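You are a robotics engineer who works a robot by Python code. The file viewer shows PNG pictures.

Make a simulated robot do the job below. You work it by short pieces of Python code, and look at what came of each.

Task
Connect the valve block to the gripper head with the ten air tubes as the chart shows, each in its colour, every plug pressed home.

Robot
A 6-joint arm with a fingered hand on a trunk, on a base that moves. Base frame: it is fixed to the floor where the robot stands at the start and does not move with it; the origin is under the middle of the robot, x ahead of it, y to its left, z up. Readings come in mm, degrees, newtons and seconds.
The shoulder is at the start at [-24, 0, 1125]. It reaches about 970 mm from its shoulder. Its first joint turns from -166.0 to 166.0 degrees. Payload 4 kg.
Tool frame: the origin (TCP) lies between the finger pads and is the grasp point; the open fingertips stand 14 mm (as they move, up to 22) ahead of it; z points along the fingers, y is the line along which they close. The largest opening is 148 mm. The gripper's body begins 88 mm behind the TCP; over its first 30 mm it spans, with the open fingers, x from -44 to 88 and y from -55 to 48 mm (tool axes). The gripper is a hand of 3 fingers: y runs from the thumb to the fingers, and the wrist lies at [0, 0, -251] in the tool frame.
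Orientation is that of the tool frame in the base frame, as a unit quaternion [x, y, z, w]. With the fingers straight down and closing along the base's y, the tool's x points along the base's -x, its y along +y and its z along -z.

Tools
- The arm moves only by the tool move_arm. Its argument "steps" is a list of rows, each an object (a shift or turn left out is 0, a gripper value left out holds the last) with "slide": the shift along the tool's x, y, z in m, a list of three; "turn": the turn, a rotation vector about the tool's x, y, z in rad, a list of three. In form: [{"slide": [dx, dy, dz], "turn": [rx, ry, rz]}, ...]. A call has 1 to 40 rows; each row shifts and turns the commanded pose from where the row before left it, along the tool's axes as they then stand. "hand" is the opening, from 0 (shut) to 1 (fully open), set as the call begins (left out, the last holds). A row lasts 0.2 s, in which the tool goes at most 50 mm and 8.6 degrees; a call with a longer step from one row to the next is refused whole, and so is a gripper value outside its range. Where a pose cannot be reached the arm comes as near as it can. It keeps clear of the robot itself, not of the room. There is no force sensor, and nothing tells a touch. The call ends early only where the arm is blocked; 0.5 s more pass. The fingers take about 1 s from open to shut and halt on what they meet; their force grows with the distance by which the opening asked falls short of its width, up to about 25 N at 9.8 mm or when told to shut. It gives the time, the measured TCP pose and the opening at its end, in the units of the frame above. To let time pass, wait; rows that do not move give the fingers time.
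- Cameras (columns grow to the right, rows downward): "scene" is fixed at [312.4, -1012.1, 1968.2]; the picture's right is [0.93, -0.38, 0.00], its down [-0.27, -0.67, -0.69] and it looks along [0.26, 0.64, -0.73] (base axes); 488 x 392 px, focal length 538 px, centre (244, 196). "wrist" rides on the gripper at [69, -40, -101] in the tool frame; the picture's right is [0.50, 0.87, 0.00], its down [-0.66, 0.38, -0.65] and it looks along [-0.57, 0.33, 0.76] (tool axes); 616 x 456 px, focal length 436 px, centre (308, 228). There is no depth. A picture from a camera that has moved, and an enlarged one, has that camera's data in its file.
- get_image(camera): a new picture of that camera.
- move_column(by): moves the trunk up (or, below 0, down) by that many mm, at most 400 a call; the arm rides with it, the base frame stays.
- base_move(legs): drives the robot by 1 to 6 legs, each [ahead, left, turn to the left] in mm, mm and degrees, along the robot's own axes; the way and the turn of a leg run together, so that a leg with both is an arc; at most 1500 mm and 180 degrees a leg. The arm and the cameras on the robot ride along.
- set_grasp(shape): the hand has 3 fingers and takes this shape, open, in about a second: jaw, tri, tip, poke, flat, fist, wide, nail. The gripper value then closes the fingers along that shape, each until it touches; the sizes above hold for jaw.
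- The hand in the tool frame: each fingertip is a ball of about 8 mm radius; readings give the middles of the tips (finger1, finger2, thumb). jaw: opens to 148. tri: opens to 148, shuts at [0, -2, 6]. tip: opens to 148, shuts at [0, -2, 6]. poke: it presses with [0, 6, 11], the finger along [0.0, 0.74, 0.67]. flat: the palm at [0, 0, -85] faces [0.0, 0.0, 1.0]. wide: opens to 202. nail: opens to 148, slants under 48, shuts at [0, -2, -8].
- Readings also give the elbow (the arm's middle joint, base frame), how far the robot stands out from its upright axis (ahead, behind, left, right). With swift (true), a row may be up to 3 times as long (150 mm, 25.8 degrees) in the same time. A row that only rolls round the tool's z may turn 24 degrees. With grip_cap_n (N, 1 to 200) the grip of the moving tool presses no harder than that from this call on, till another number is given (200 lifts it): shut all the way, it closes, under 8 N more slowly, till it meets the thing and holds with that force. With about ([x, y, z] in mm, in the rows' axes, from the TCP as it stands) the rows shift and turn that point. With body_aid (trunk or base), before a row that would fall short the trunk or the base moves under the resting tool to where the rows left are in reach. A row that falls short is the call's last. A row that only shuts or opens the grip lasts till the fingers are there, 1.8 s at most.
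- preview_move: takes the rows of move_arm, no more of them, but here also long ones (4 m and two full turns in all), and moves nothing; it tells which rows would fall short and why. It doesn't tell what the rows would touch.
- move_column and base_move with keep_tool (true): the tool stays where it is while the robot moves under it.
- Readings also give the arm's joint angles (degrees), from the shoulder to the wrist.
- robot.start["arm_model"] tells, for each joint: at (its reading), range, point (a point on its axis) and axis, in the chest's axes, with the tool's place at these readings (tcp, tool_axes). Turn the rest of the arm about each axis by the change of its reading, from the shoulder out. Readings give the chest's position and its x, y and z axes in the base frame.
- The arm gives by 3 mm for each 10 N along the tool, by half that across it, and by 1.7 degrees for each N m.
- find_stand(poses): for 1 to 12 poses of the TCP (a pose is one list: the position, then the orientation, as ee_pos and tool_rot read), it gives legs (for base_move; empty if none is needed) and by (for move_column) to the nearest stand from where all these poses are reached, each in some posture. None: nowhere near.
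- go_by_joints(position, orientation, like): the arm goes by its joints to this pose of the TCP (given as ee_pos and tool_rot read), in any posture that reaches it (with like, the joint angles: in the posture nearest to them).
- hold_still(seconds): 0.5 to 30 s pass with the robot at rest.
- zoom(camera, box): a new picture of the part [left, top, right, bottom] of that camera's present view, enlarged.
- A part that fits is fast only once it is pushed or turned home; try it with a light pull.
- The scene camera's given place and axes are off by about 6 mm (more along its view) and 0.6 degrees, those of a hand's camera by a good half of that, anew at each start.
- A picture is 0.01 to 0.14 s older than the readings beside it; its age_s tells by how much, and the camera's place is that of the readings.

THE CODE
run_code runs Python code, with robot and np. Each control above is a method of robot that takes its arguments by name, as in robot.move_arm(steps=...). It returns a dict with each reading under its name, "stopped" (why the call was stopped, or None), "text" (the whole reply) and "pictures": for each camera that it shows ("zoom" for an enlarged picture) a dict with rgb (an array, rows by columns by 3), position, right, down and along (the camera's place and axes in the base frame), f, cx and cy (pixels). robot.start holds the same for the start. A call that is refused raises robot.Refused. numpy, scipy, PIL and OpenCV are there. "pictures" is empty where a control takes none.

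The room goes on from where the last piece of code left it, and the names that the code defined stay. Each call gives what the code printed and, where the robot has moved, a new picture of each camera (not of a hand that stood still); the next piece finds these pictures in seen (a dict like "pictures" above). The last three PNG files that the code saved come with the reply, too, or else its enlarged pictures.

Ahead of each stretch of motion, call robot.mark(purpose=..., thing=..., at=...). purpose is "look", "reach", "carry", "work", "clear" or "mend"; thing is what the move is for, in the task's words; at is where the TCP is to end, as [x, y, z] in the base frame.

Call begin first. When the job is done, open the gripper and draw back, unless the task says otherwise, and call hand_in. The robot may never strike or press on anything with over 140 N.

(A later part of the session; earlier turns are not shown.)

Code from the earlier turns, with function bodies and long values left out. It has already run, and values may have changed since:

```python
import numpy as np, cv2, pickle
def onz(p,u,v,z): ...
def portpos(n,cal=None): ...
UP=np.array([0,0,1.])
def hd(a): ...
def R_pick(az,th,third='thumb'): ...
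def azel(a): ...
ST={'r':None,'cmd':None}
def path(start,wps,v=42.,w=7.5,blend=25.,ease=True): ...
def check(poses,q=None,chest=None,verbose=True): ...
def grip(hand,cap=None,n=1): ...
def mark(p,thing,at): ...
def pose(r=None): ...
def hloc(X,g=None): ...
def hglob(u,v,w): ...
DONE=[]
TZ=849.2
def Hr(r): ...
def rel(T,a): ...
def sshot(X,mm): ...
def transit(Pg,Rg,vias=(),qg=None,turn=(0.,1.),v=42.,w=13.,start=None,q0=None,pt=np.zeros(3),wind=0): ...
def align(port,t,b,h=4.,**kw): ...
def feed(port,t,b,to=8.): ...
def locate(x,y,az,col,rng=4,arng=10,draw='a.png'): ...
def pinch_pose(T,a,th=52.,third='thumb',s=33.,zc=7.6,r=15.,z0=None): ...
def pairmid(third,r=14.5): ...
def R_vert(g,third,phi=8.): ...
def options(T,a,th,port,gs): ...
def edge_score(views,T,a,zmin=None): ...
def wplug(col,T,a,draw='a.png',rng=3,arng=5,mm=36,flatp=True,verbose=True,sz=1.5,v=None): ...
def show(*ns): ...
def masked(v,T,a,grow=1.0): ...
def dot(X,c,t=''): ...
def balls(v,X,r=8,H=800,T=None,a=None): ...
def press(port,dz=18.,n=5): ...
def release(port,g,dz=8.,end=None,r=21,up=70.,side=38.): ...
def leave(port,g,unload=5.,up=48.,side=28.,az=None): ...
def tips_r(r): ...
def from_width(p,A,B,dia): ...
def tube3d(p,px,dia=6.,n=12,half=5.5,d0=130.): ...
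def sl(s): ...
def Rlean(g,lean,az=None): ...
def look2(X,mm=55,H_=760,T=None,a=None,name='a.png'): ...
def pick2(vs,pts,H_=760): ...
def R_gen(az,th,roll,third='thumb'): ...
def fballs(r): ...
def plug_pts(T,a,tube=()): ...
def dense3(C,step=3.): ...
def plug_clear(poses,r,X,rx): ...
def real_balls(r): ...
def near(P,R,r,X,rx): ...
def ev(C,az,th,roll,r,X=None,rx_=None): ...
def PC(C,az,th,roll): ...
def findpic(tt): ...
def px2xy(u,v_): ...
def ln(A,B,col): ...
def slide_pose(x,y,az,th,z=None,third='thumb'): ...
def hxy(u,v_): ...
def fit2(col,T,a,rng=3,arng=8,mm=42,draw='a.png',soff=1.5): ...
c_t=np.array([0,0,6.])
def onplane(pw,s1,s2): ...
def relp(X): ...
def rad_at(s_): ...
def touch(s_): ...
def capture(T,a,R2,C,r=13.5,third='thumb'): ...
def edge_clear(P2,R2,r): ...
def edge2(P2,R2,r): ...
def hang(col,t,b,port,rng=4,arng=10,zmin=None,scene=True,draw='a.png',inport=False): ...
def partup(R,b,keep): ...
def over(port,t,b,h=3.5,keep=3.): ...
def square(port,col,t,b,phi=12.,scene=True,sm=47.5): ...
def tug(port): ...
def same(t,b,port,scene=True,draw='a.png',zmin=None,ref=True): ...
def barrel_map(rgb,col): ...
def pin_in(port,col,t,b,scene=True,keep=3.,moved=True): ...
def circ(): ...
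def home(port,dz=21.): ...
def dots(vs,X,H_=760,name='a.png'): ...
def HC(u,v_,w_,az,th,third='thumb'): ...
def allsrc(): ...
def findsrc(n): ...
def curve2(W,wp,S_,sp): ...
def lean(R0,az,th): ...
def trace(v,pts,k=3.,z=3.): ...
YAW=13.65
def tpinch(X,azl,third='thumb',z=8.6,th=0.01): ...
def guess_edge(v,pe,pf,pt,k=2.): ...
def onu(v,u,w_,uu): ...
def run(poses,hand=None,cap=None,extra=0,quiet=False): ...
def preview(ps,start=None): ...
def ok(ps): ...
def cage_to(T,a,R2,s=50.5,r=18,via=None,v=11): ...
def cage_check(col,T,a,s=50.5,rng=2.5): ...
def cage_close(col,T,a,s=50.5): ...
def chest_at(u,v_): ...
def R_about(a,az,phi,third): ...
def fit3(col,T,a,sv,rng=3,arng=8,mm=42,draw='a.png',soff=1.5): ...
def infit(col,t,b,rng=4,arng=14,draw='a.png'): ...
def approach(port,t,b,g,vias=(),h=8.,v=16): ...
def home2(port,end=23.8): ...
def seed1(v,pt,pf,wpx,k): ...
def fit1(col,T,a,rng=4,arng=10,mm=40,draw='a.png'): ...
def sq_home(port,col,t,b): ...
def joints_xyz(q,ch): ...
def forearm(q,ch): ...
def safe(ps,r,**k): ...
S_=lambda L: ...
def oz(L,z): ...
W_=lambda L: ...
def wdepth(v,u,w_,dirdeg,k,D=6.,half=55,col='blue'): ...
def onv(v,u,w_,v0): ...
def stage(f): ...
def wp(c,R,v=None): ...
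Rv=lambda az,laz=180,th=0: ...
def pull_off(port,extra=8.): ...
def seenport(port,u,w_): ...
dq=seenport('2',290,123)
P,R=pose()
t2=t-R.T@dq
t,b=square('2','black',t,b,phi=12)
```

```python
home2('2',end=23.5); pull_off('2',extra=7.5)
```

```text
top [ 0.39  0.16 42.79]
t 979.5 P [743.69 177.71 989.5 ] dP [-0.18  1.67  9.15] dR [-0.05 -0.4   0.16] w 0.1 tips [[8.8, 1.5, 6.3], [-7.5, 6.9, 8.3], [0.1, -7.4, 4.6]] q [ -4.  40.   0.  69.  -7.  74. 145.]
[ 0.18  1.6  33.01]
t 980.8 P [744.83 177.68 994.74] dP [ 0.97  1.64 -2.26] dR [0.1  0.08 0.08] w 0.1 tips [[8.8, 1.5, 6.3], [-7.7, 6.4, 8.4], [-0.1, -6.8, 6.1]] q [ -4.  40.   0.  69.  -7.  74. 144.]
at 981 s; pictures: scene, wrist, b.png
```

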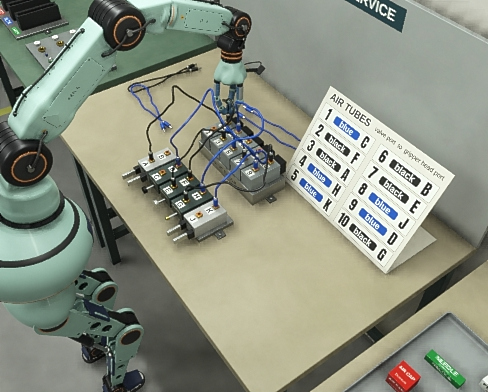

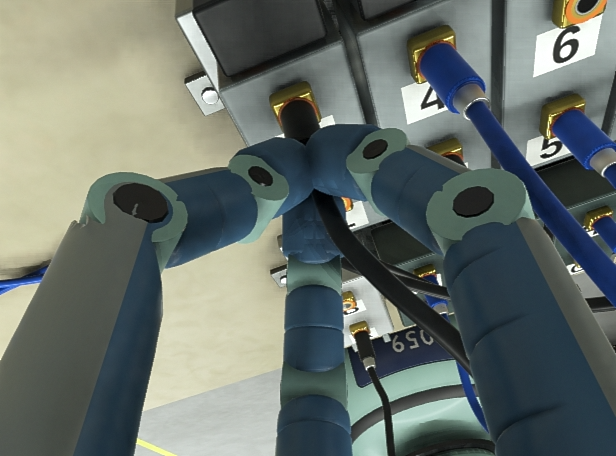

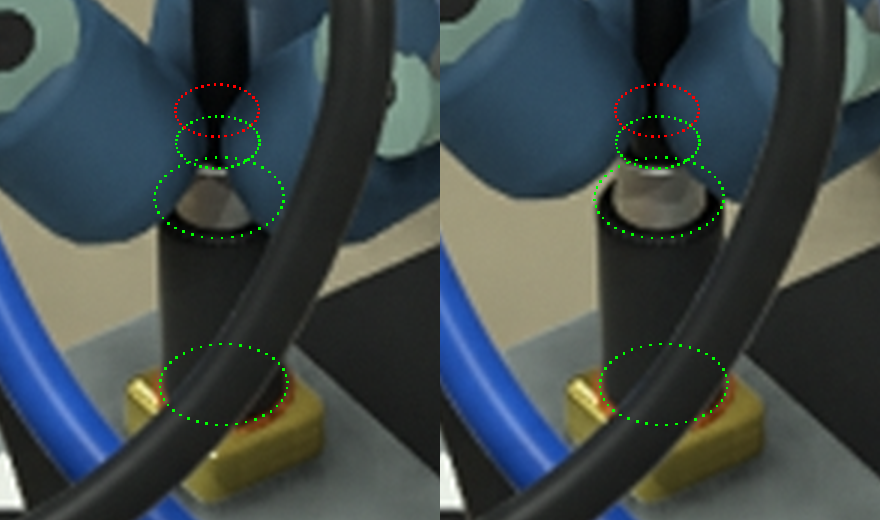

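```python
DONE.append('2')
def leave2(port,az,side=26,up=58):
    Pc,Rc=ST['cmd']; e=hd(az+YAW)
    ps=[(Pc-UP*1.8,Rc),(Pc-UP*1,Rc),(Pc+UP*8+e*side*.12,Rc),(Pc+UP*up*.55+e*side*.55,Rc),(Pc+UP*up+e*side,Rc)]; safe(ps[2:],21,skip=(port,)); ok(ps)
    mark('clear',ST['thing'],ps[-1][0]); run(ps,hand=Hr(21),cap=200,extra=0)
leave2('2',55,side=30)
v1=sshot(hglob(170,430,0),190); balls(v1,[],H=1000).save('a.png'); v2=sshot(hglob(110,0,150),240); balls(v2,[],H=800).save('b.png')
```

```text
[('plug4', (22.8, 'f10', 0)), ('fit2', (37.4, 'th0', 0)), ('valve', (42.3, 'th0', 0)), ('fit4', (46.9, 'f10', 0))]
t 982.6 P [ 752.84  204.09 1055.03] dP [-1.94  0.12  0.03] dR [ 0.07 -0.06  0.1 ] w 26.6 tips [[17.8, 11.2, 5.6], [-18.4, 11.4, 6.7], [0.5, -21.4, 5.2]] q [ -6.  40.   0.  58.  -7.  85. 145.]
at 983 s; pictures: scene, wrist, a.png, b.png
```

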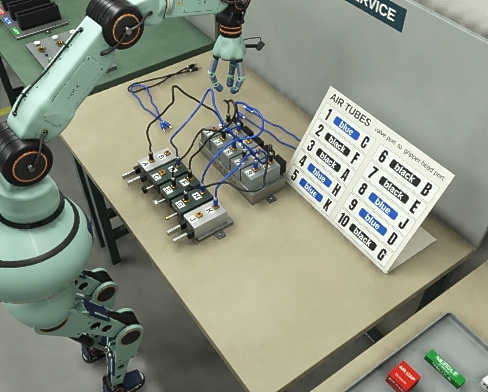

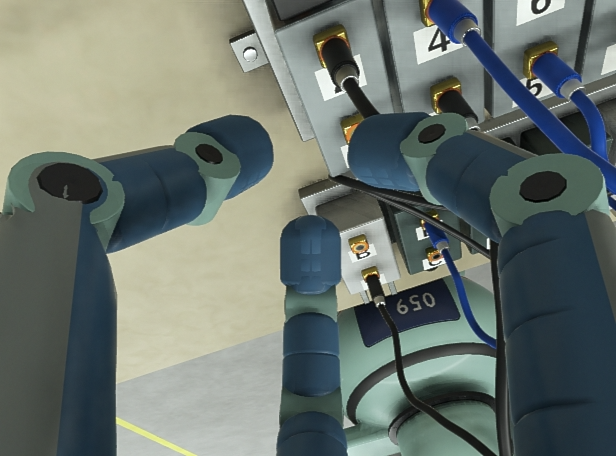

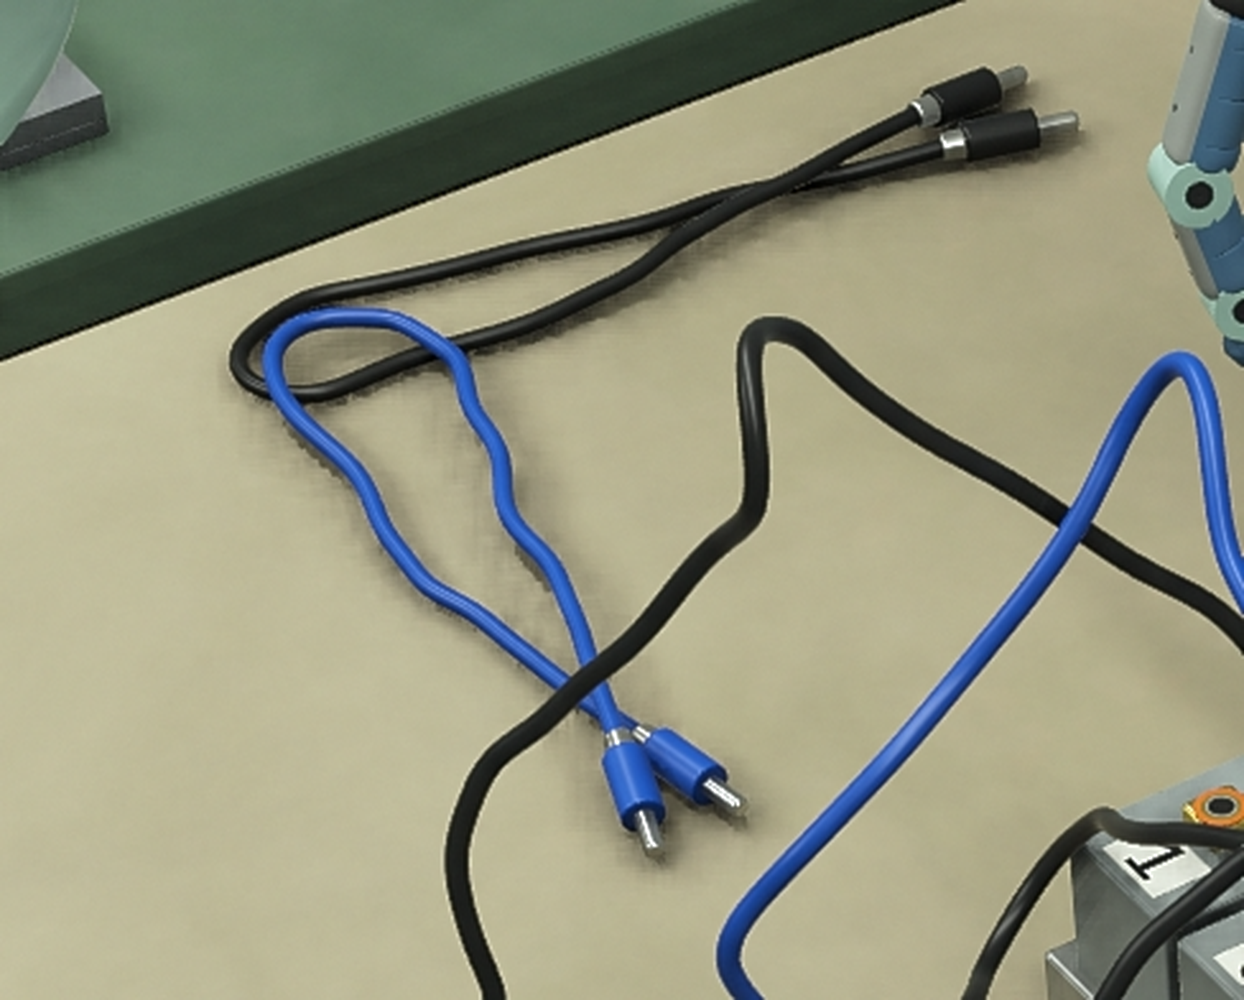

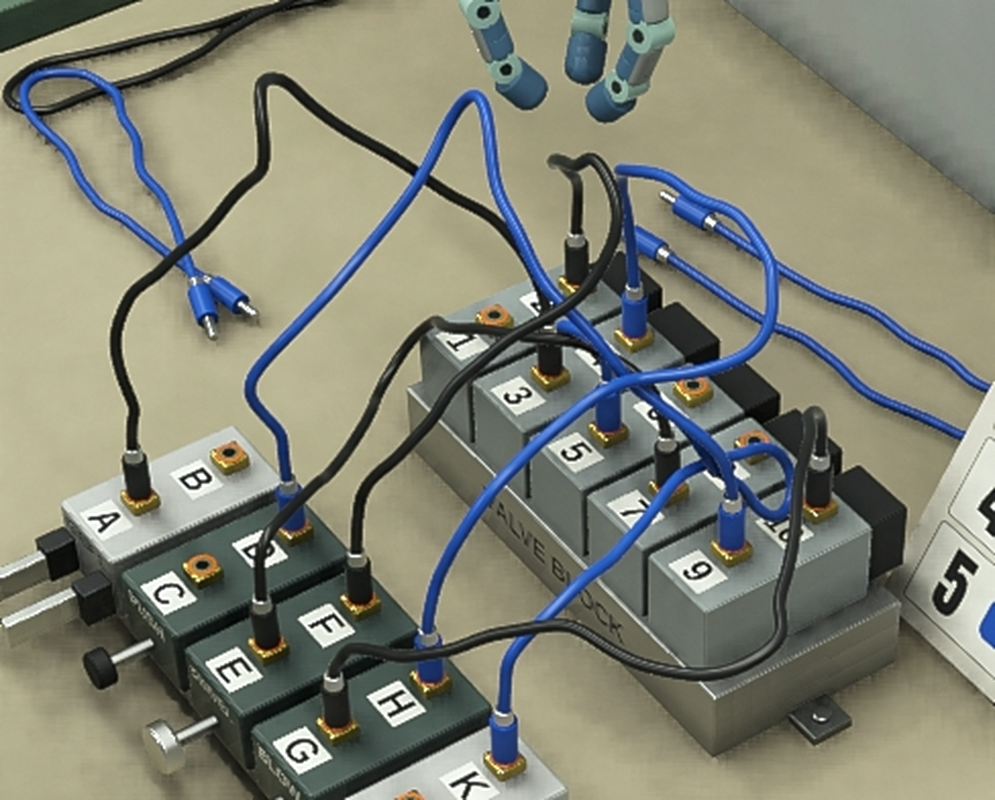

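```python
k=v1['rgb'].shape[0]/1000
pts=[(655,855),(615,735),(590,670),(558,580),(525,540),(505,500),(498,455),(470,400),(455,350)]
X=np.array([onz(v1,u*k,w_*k,TZ+10) for (u,w_) in pts]); ss=np.r_[0,np.cumsum(np.linalg.norm(np.diff(X,axis=0),axis=1))]; print(np.c_[hloc(X)[:,:2],ss].round().astype(int).tolist())
print([hloc(onz(v1,u*k,w_*k,TZ+3)).round()[:2].tolist() for (u,w_) in [(560,685),(470,610),(425,580),(380,525),(345,460)]])
ST['thing']='blue tube 8-J'
Xc=(X[3]+X[4])/2; azt=azel(X[5]-X[2])[0]; print(hloc(Xc),azt-YAW)
Pg,Rg=tpinch(Xc,azt+90,'thumb',z=40)
P,R=pose(); ST['cmd']=(P,R)
ps=transit(Pg,Rg,vias=[hglob(238,200,205),hglob(200,330,150),hloc(Xc)*0+Xc+UP*75],pt=c_t,v=36,w=15,turn=(.15,.95)); safe(ps,22); ok(ps)
mark('reach',ST['thing'],Pg); run(ps,hand=Hr(22),extra=1)
vs=look2(Xc,75); print(hloc(circ()))
```

```text
[[92, 271, 0], [109, 324, 55], [117, 353, 86], [130, 395, 130], [132, 417, 152], [136, 438, 173], [145, 458, 195], [151, 487, 225], [160, 512, 251]]
[[111.0, 360.0], [106.0, 406.0], [102.0, 426.0], [104.0, 457.0], [110.0, 491.0]]
[130.85 406.25  10.  ] 77.44999999999999
transit rows 15 roll -126.0 end [-32.  40.   0.  87.  -5.  46.  48.] min [-33.  37.   0.  58.  -7.  46.  48.] max [ -6.  40.   0.  87.  -5.  86. 148.] step 11.0
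[('table', (30.5, 'f10', 14)), ('plug2', (57.7, 'f10', 0)), ('plug4', (78.1, 'f10', 0)), ('fit2', (92.6, 'f10', 0))]
t 986.2 P [585.88 448.07 892.89] dP [ 4.3   2.61 -2.31] dR [-0.    0.02 -0.17] w 28.5 tips [[19.0, 10.2, 6.5], [-19.2, 11.3, 5.5], [-0.2, -22.2, 5.4]] q [-32.  41.   0.  85.  -5.  47.  48.]
[138.55 406.81  37.89]
at 986 s; pictures: scene, wrist, a.png
```

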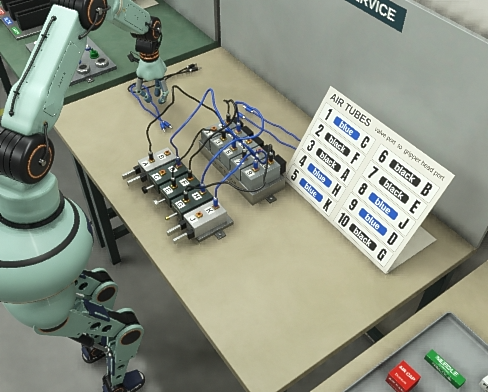

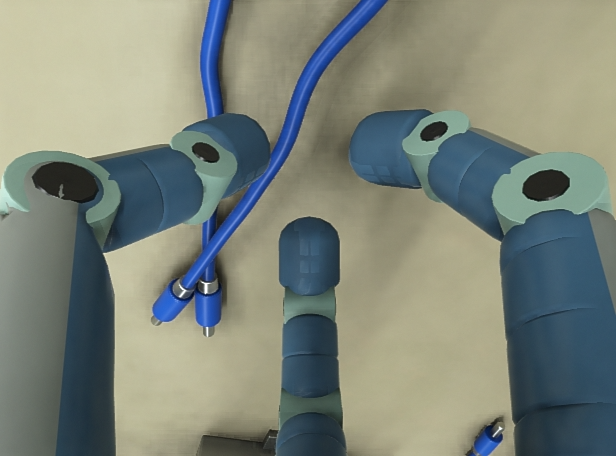

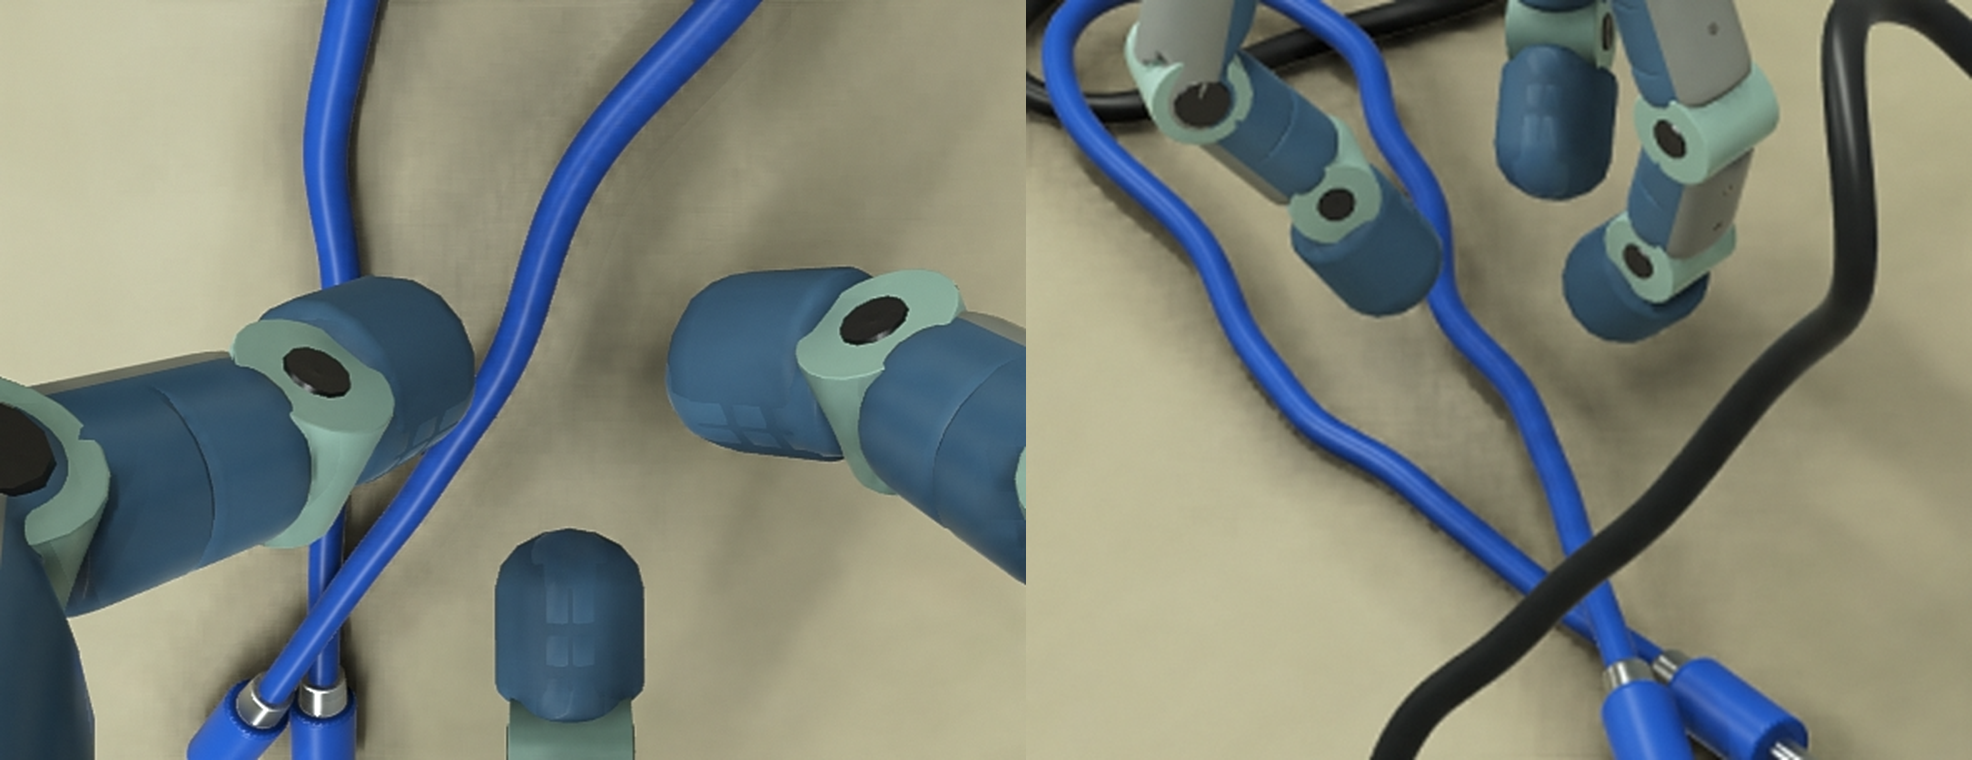

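```python
k0=vs[0]['rgb'].shape[0]/760; k1=vs[1]['rgb'].shape[0]/760
A=curve2(vs[0],W_([(330,612),(390,528),(445,455),(500,378),(530,290),(560,200),(610,128),(670,65)]),vs[1],S_([(1622,665),(1590,580),(1560,490),(1525,400),(1490,360),(1455,322),(1440,270),(1435,215),(1405,165),(1378,110),(1368,60)]))
print('left',[hloc(onz(vs[0],u*k0,v*k0,TZ+3)).round()[:2].tolist() for u,v in [(325,560),(342,270),(328,150),(345,30)]])
```

```text
(198.0, 367.2) [[114.0, 340.0, 6.0], [115.0, 376.0, 43.0], [115.0, 388.0, 54.0]] 0.0
(234.0, 316.8) [[121.0, 360.0, 4.0], [120.0, 385.0, 33.0], [119.0, 398.0, 48.0]] 0.0
(267.0, 273.0) [[127.0, 378.0, 4.0], [125.0, 391.0, 22.0], [124.0, 407.0, 44.0]] 0.0
(300.0, 226.79999999999998) [[132.0, 394.0, 3.0], [131.0, 400.0, 12.0], [128.0, 416.0, 39.0], [127.0, 420.0, 45.0], [125.0, 428.0, 60.0]] 0.0
(318.0, 174.0) [[137.0, 388.0, -41.0], [131.0, 414.0, 12.0], [129.0, 421.0, 26.0]] 0.0
(336.0, 120.0) [[132.0, 426.0, 10.0]] 1.2
(366.0, 76.8) [[136.0, 435.0, 3.0]] 0.7
(402.0, 39.0) [[155.0, 425.0, -77.0], [143.0, 442.0, -9.0], [140.0, 446.0, 6.0]] 0.0
left [[112.0, 349.0], [105.0, 405.0], [101.0, 421.0], [101.0, 437.0]]
at 986 s; pictures: none, as the robot has not moved
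```

```python
def wd2(v,p,k,D,half=36):
    o=[wdepth(v,p[0]+dx,p[1]+dy,p[2],k,D=D,half=half) for dx,dy in [(np.cos(np.radians(p[2]))*j,-np.sin(np.radians(p[2]))*j) for j in (-16,-8,0,8,16)]]; return np.median([x[0] for x in o],0)
for p in [(328,150,90),(335,225,-80),(345,35,80)]: print('left',wd2(vs[0],p,k0,5.7))
for p in [(390,528,53),(500,378,62),(530,290,76),(560,200,66),(610,128,50),(670,65,45)]: print('right',wd2(vs[0],p,k0,5.7))
```

```text
left [100.  418.9  -2.2]
left [102.4 407.1  -5.3]
left [100.1 434.7  -0.9]
right [121.8 354.8  -0.5]
right [131.6 392.8   0.5]
right [132.5 409.4   2.2]
right [133.1 422.9   2.6]
right [135.7 435.4   3.6]
right [140.2 445.4   5. ]
at 986 s; pictures: none, as the robot has not moved
```

```python
X=hglob(141.5,450,0); R2=R_pick(160+YAW,0.01,'thumb'); C=X+UP*10.2-hd(160+YAW)*4; Pg=C-R2@c_t
P,R=pose(); ST['cmd']=(P,R)
ps=transit(Pg,R2,vias=[C+UP*20-hd(70+YAW)*8],pt=c_t,v=13,w=4); safe(ps,21); ok(ps)
run(ps,hand=Hr(20.5),extra=1); vs=look2(circ(),60); print(hloc(circ()))
```

```text
transit rows 7 roll 7.0 end [-35.  48.   0.  78.  -6.  48.  58.] min [-35.  41.   0.  78.  -6.  47.  48.] max [-32.  48.   0.  85.  -5.  49.  58.] step 2.0
[('table', (0.7, 'f10', 6)), ('vtab', (203.0, 'f22', 0)), ('vbase', (211.4, 'f22', 0)), ('plate', (214.6, 'f22', 0))]
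t 988.0 P [580.92 488.9  865.82] dP [-1.4  -1.09  0.42] dR [0.02 0.08 0.07] w 24.5 tips [[17.2, 9.9, 6.5], [-18.3, 9.6, 6.4], [0.0, -20.9, 6.2]] q [-35.  48.   0.  78.  -6.  48.  58.]
[143.07 447.66  10.25]
at 988 s; pictures: scene, wrist, a.png
```

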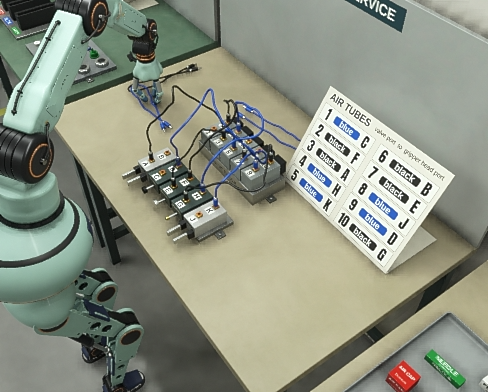

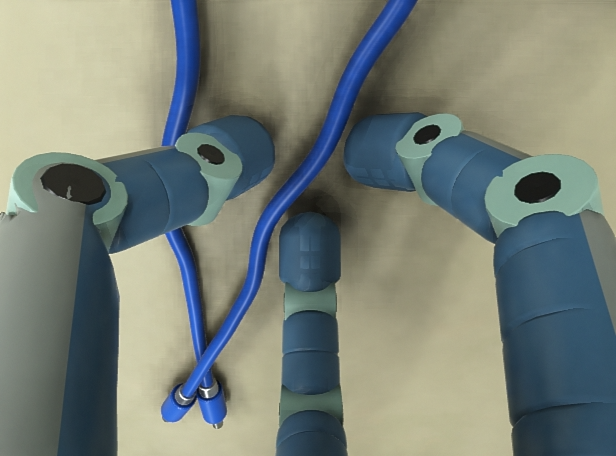

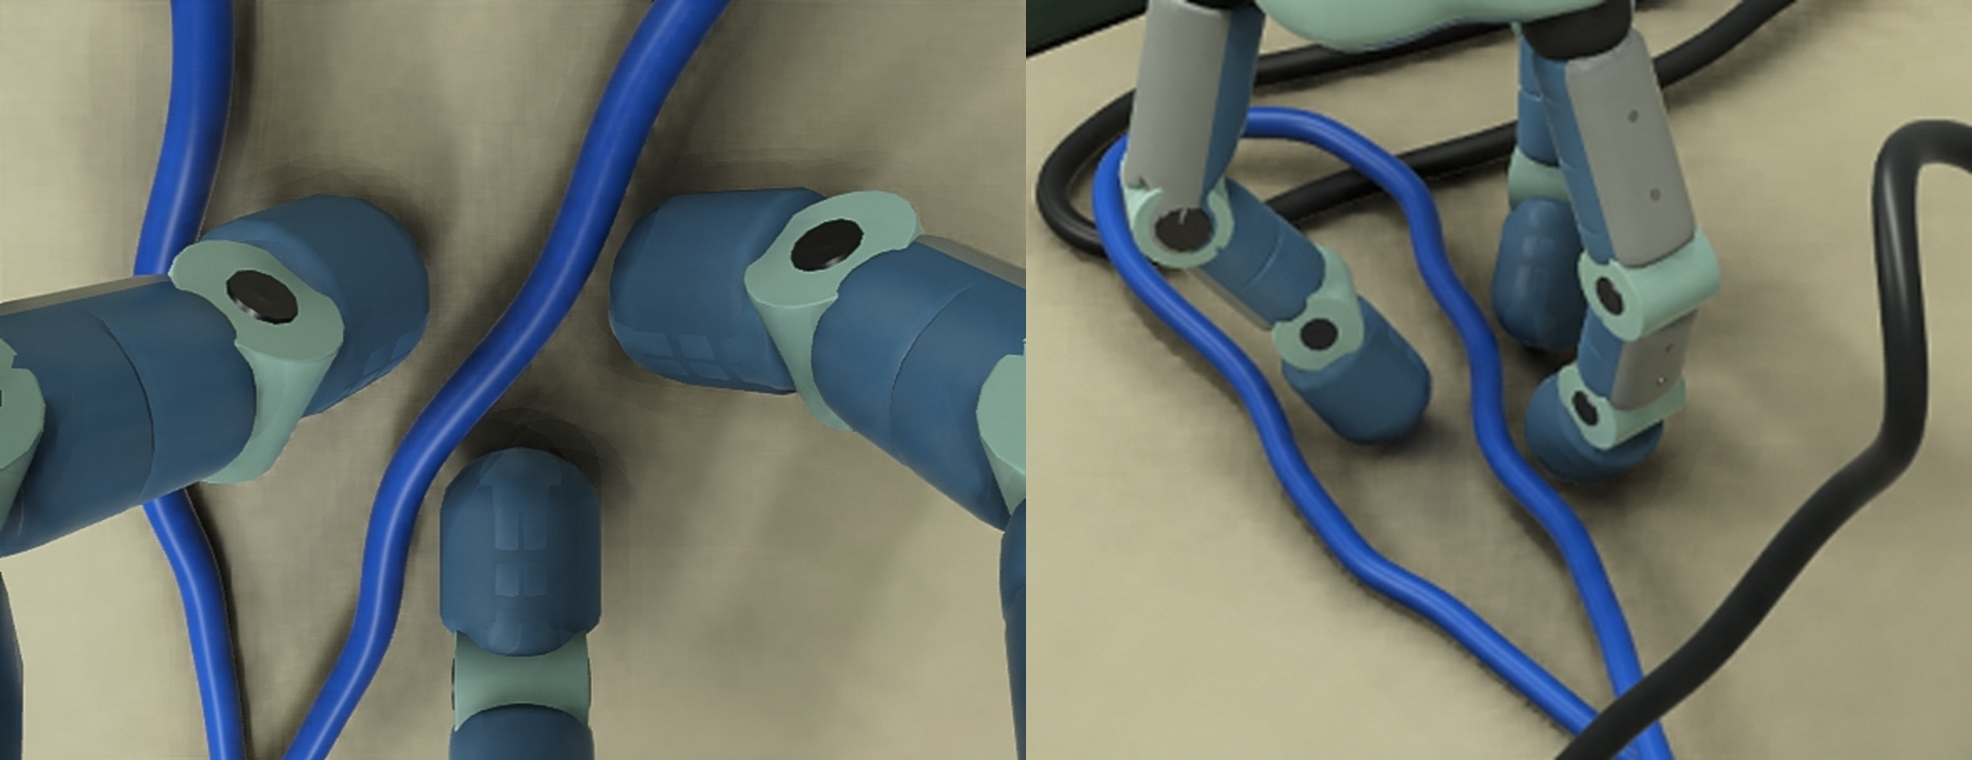

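```python
Pc,Rc=ST['cmd']; run([(Pc-UP*.8,Rc)],hand=0,cap=3.5,extra=0,quiet=True); grip(0,3.5)
vs=look2(circ(),60); print(hloc(circ()))
```

```text
t 990.0 P [582.08 489.33 866.84] dP [-0.24 -0.66  2.24] dR [ 0.16 -0.08  0.05] w 0.0 tips [[11.5, 6.3, 8.0], [-10.4, 5.2, 8.4], [-0.2, -11.3, 6.6]] q [-35.  48.   0.  78.  -6.  48.  58.]
[145.52 448.47   9.97]
at 990 s; pictures: scene, wrist, a.png
```

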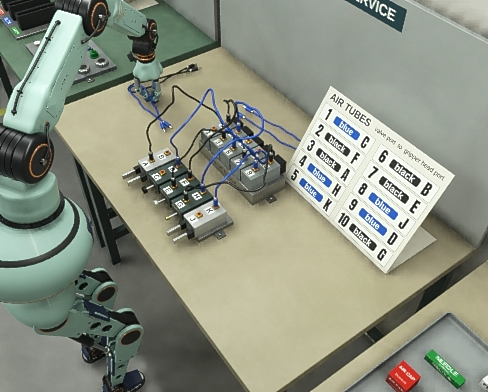

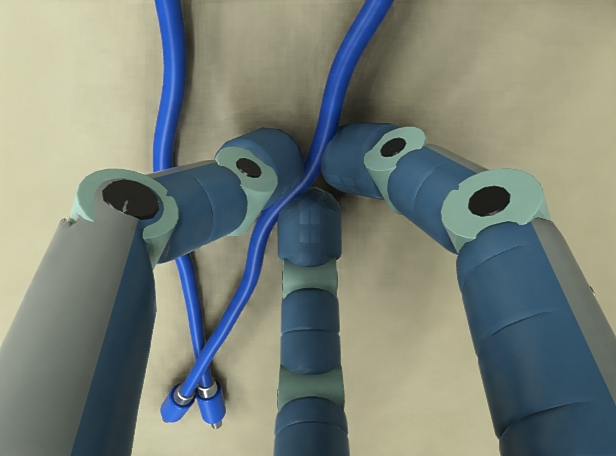

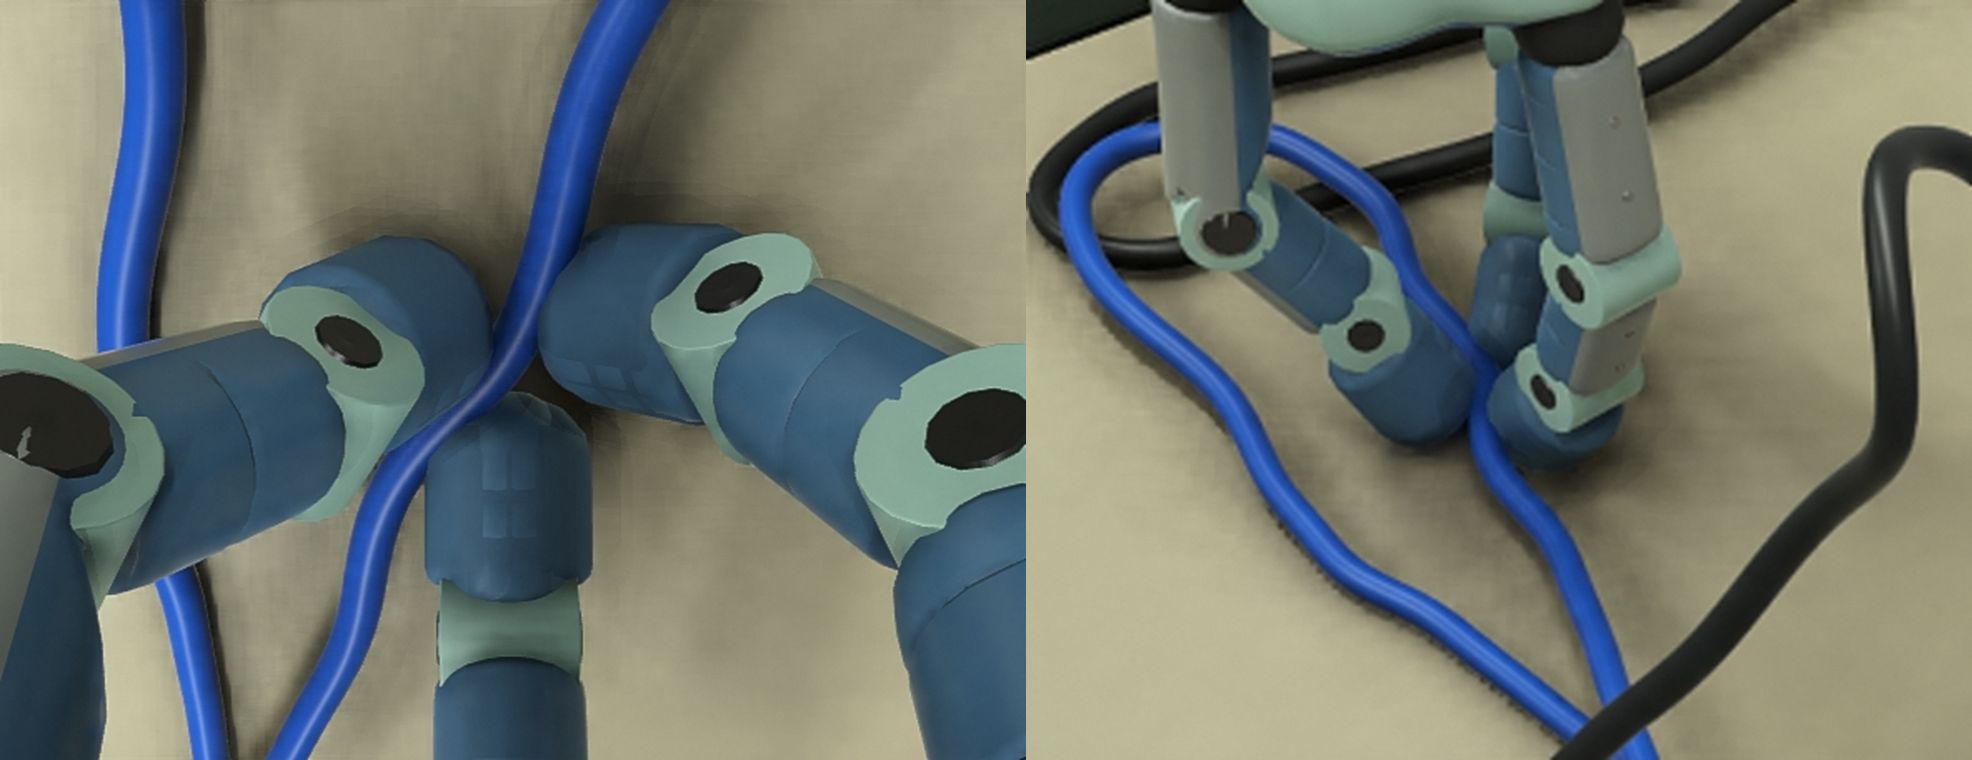

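```python
P,R=pose(); ST['cmd']=(P,R); c0=hloc(P+R@c_t)
ps=path((P,R),[wp(c0+[0,0,20],R,9),wp((150,445,140),Rv(150,30,3),26),wp((178,450,365),Rv(92,30,12),30)],v=30,w=10)
check(ps); safe(ps,12); ok(ps)
mark('carry',ST['thing'],ps[-1][0]); run(ps,extra=1)
v1=sshot(hglob(130,430,130),250); balls(v1,[],H=800).save('a.png')
```

```text
rows 16 ik err 0.05 end [-36.  27.   0.  56.  -6.  79. 124.] min [-36.  27.   0.  56.  -6.  48.  58.] max [-35.  48.   0.  79.  -4.  79. 124.] step 7.0
[('table', (5.2, 'f20', 0)), ('vtab', (237.3, 'f22', 0)), ('plate', (246.3, 'f22', 0)), ('tabL', (250.3, 'f22', 0))]
t 993.6 P [ 613.36  497.39 1220.37] dP [ 0.45 -0.8   0.3 ] dR [-0.28  0.26 -0.06] w 0.0 tips [[11.1, 5.0, 8.5], [-8.9, 7.2, 8.1], [-0.2, -11.3, 6.6]] q [-36.  28.   0.  54.  -6.  80. 124.]
at 995 s; pictures: scene, wrist, a.png
```

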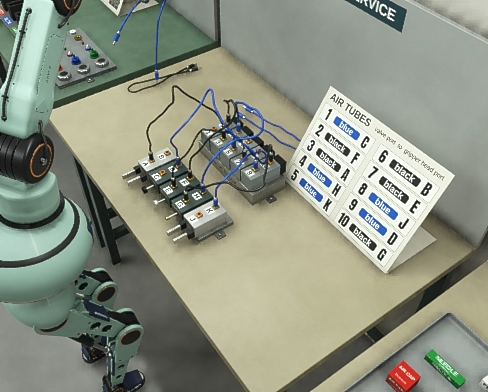

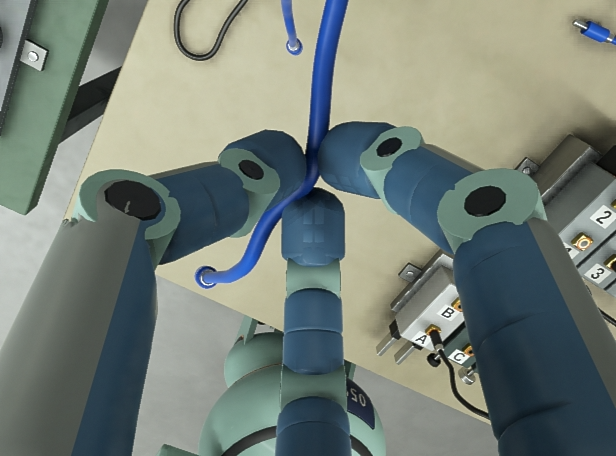

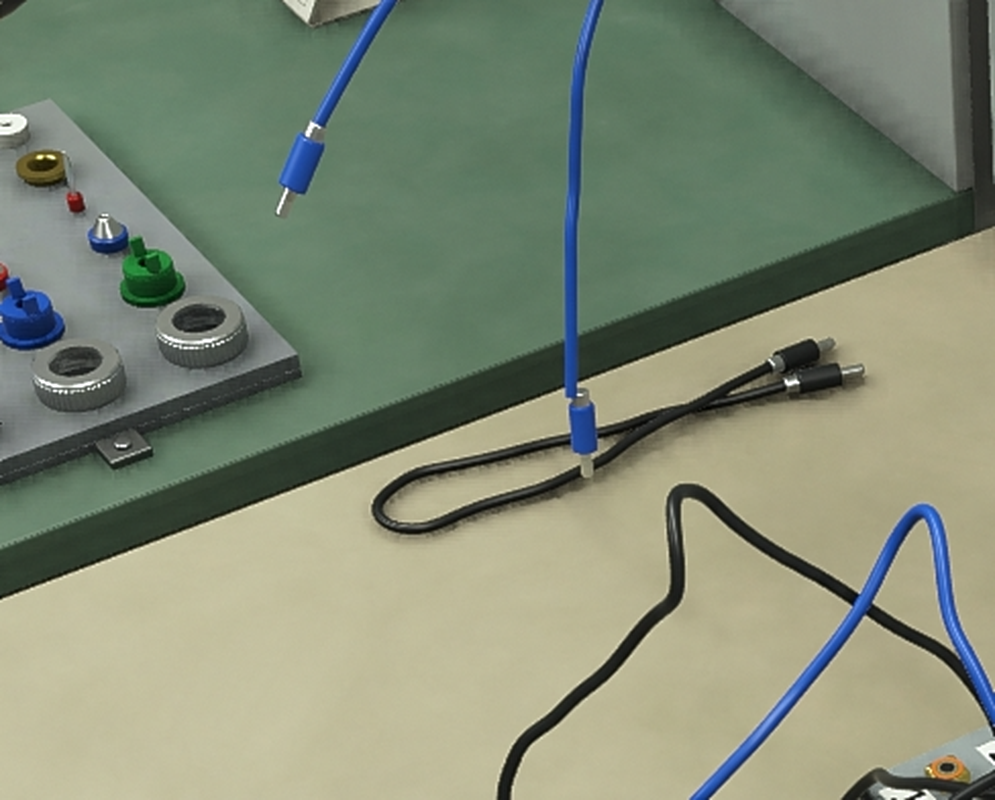

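```python
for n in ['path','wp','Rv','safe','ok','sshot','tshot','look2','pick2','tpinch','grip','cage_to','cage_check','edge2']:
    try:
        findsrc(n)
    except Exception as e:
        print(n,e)
print(pose(), DONE)
```

```text
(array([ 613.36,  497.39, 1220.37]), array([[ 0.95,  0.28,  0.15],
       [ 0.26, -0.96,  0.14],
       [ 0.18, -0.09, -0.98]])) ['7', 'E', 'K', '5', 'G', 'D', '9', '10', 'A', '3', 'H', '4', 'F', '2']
at 995 s; pictures: none, as the robot has not moved
```

```python
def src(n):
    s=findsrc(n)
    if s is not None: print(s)
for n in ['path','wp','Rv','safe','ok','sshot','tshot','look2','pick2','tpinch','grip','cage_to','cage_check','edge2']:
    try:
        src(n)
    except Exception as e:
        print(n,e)
```

```text
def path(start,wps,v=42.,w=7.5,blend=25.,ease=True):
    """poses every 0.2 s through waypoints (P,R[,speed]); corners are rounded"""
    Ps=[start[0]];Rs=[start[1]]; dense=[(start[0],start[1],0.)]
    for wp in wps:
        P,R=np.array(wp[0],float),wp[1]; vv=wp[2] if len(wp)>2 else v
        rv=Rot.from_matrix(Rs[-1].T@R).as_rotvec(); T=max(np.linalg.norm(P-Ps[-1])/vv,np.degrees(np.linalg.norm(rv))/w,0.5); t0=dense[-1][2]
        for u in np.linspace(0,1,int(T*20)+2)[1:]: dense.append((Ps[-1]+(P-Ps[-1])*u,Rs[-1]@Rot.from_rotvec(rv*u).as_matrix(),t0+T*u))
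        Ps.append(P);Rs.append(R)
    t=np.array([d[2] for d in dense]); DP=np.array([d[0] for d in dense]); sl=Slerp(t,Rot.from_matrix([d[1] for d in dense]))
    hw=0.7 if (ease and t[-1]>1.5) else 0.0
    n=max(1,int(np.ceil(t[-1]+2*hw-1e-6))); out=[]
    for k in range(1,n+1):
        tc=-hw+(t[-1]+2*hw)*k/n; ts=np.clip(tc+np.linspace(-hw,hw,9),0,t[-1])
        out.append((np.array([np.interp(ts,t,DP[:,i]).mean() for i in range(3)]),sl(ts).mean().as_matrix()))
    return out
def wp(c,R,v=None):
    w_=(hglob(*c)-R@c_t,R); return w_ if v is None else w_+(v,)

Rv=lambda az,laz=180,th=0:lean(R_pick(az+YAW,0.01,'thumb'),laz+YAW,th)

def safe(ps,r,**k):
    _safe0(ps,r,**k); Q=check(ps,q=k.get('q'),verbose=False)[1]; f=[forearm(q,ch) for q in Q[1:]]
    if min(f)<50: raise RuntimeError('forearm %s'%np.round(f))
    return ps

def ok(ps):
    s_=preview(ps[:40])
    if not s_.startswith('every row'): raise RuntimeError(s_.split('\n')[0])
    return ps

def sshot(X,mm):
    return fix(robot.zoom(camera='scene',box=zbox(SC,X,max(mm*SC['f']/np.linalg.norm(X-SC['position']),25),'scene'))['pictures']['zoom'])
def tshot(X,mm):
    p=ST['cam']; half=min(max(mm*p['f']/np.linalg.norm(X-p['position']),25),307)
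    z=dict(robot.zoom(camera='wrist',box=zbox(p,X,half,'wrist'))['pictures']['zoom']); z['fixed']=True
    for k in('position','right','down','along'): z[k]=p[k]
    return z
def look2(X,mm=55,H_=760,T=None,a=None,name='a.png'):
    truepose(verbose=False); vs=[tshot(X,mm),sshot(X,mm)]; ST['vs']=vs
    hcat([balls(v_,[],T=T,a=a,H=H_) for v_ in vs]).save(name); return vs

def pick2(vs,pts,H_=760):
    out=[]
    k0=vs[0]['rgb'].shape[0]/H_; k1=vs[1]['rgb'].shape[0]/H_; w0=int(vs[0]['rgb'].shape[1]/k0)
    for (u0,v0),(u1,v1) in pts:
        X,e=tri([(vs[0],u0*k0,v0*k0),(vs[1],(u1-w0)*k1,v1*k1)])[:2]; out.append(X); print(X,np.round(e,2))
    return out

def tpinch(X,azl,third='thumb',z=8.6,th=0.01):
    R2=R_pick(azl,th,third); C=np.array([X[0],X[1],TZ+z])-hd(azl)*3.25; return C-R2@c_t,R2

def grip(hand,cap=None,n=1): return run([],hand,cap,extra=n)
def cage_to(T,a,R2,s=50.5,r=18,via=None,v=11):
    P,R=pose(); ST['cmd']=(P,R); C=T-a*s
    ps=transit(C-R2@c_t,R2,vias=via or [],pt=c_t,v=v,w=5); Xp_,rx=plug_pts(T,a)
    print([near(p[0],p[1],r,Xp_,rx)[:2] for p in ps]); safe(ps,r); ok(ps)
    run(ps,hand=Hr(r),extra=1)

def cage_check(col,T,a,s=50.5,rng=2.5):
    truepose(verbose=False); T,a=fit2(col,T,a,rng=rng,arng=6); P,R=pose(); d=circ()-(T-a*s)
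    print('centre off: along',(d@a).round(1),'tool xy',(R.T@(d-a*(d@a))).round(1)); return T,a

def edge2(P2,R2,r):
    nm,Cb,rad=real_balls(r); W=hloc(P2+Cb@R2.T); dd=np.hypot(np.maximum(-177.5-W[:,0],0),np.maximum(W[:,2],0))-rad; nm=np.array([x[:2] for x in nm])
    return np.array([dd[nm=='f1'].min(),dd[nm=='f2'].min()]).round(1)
at 995 s; pictures: none, as the robot has not moved
```

```python
from PIL import Image
z=robot.zoom(camera='scene',box=[120,30,400,280])
Image.fromarray(z['pictures']['zoom']['rgb']).save('a.png')
w=robot.get_image(camera='wrist')
Image.fromarray(w['pictures']['wrist']['rgb']).save('b.png')
s=robot.get_image(camera='scene')
Image.fromarray(s['pictures']['scene']['rgb']).resize((976,784)).save('c.png')
print(hloc(circ()))
```

```text
[179.07 448.98 363.66]
at 996 s; pictures: a.png, b.png, c.png
```

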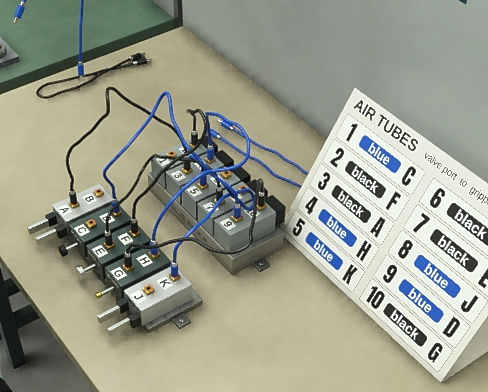

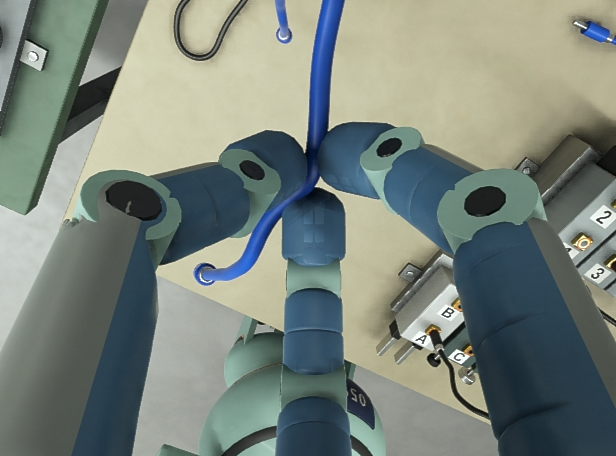

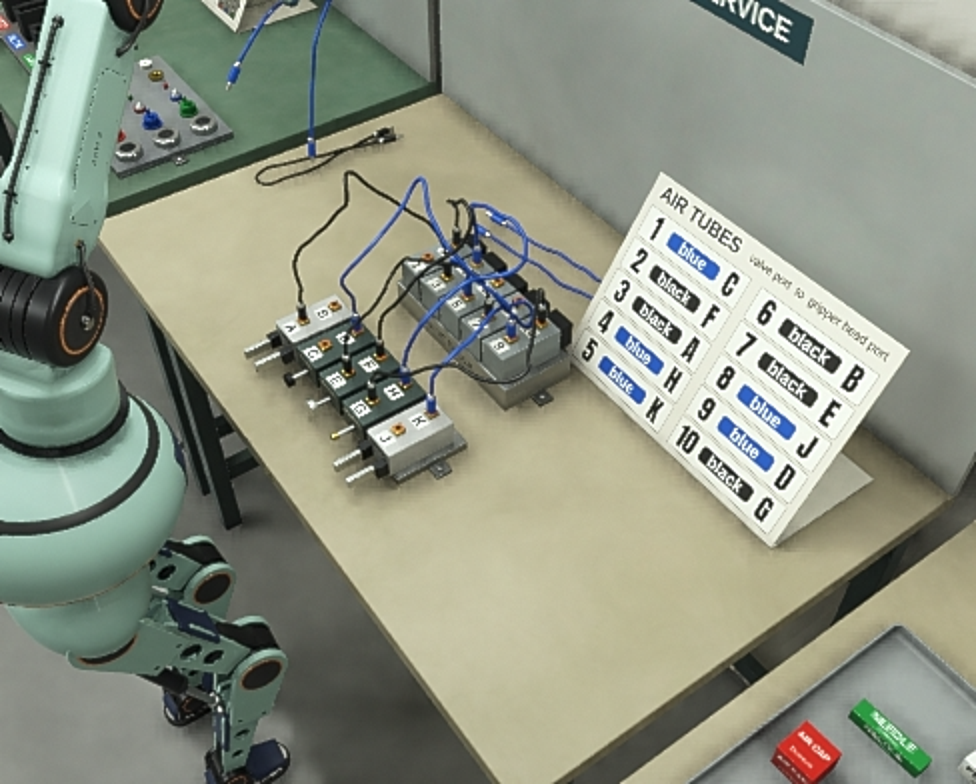

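```python
P,R=pose(); ST['cmd']=(P,R)
ps=path((P,R),[wp((130,425,335),Rv(92,30,9)),wp((50,405,292),Rv(93,30,5)),wp((-55,380,205),Rv(95,30,1)),wp((-102,368,125),Rv(96))],v=32,w=8)
print(check(ps,verbose=False)[1][-1].round(0))
safe(ps,3); ok(ps)
mark('carry','blue tube 8-J',ps[-1][0])
r=run(ps)
print(hloc(circ()))
```

```text
[-48.   9.   0. 129.  -9.  38. 139.]
[('table', (115.5, 'f10', 13)), ('mod', (213.9, 'f10', 13)), ('tabL', (218.4, 'f10', 13)), ('carrier', (219.2, 'f10', 13))]
t 999.7 P [357.54 351.21 978.1 ] dP [-3.54 -2.06 -2.1 ] dR [ 0.22 -0.06  0.03] w 0.0 tips [[11.1, 5.0, 8.5], [-8.6, 5.7, 8.4], [0.1, -9.8, 7.4]] q [-49.   9.   0. 130.  -9.  37. 139.]
[-104.84  366.28  120.8 ]
at 1001 s; pictures: scene, wrist
```

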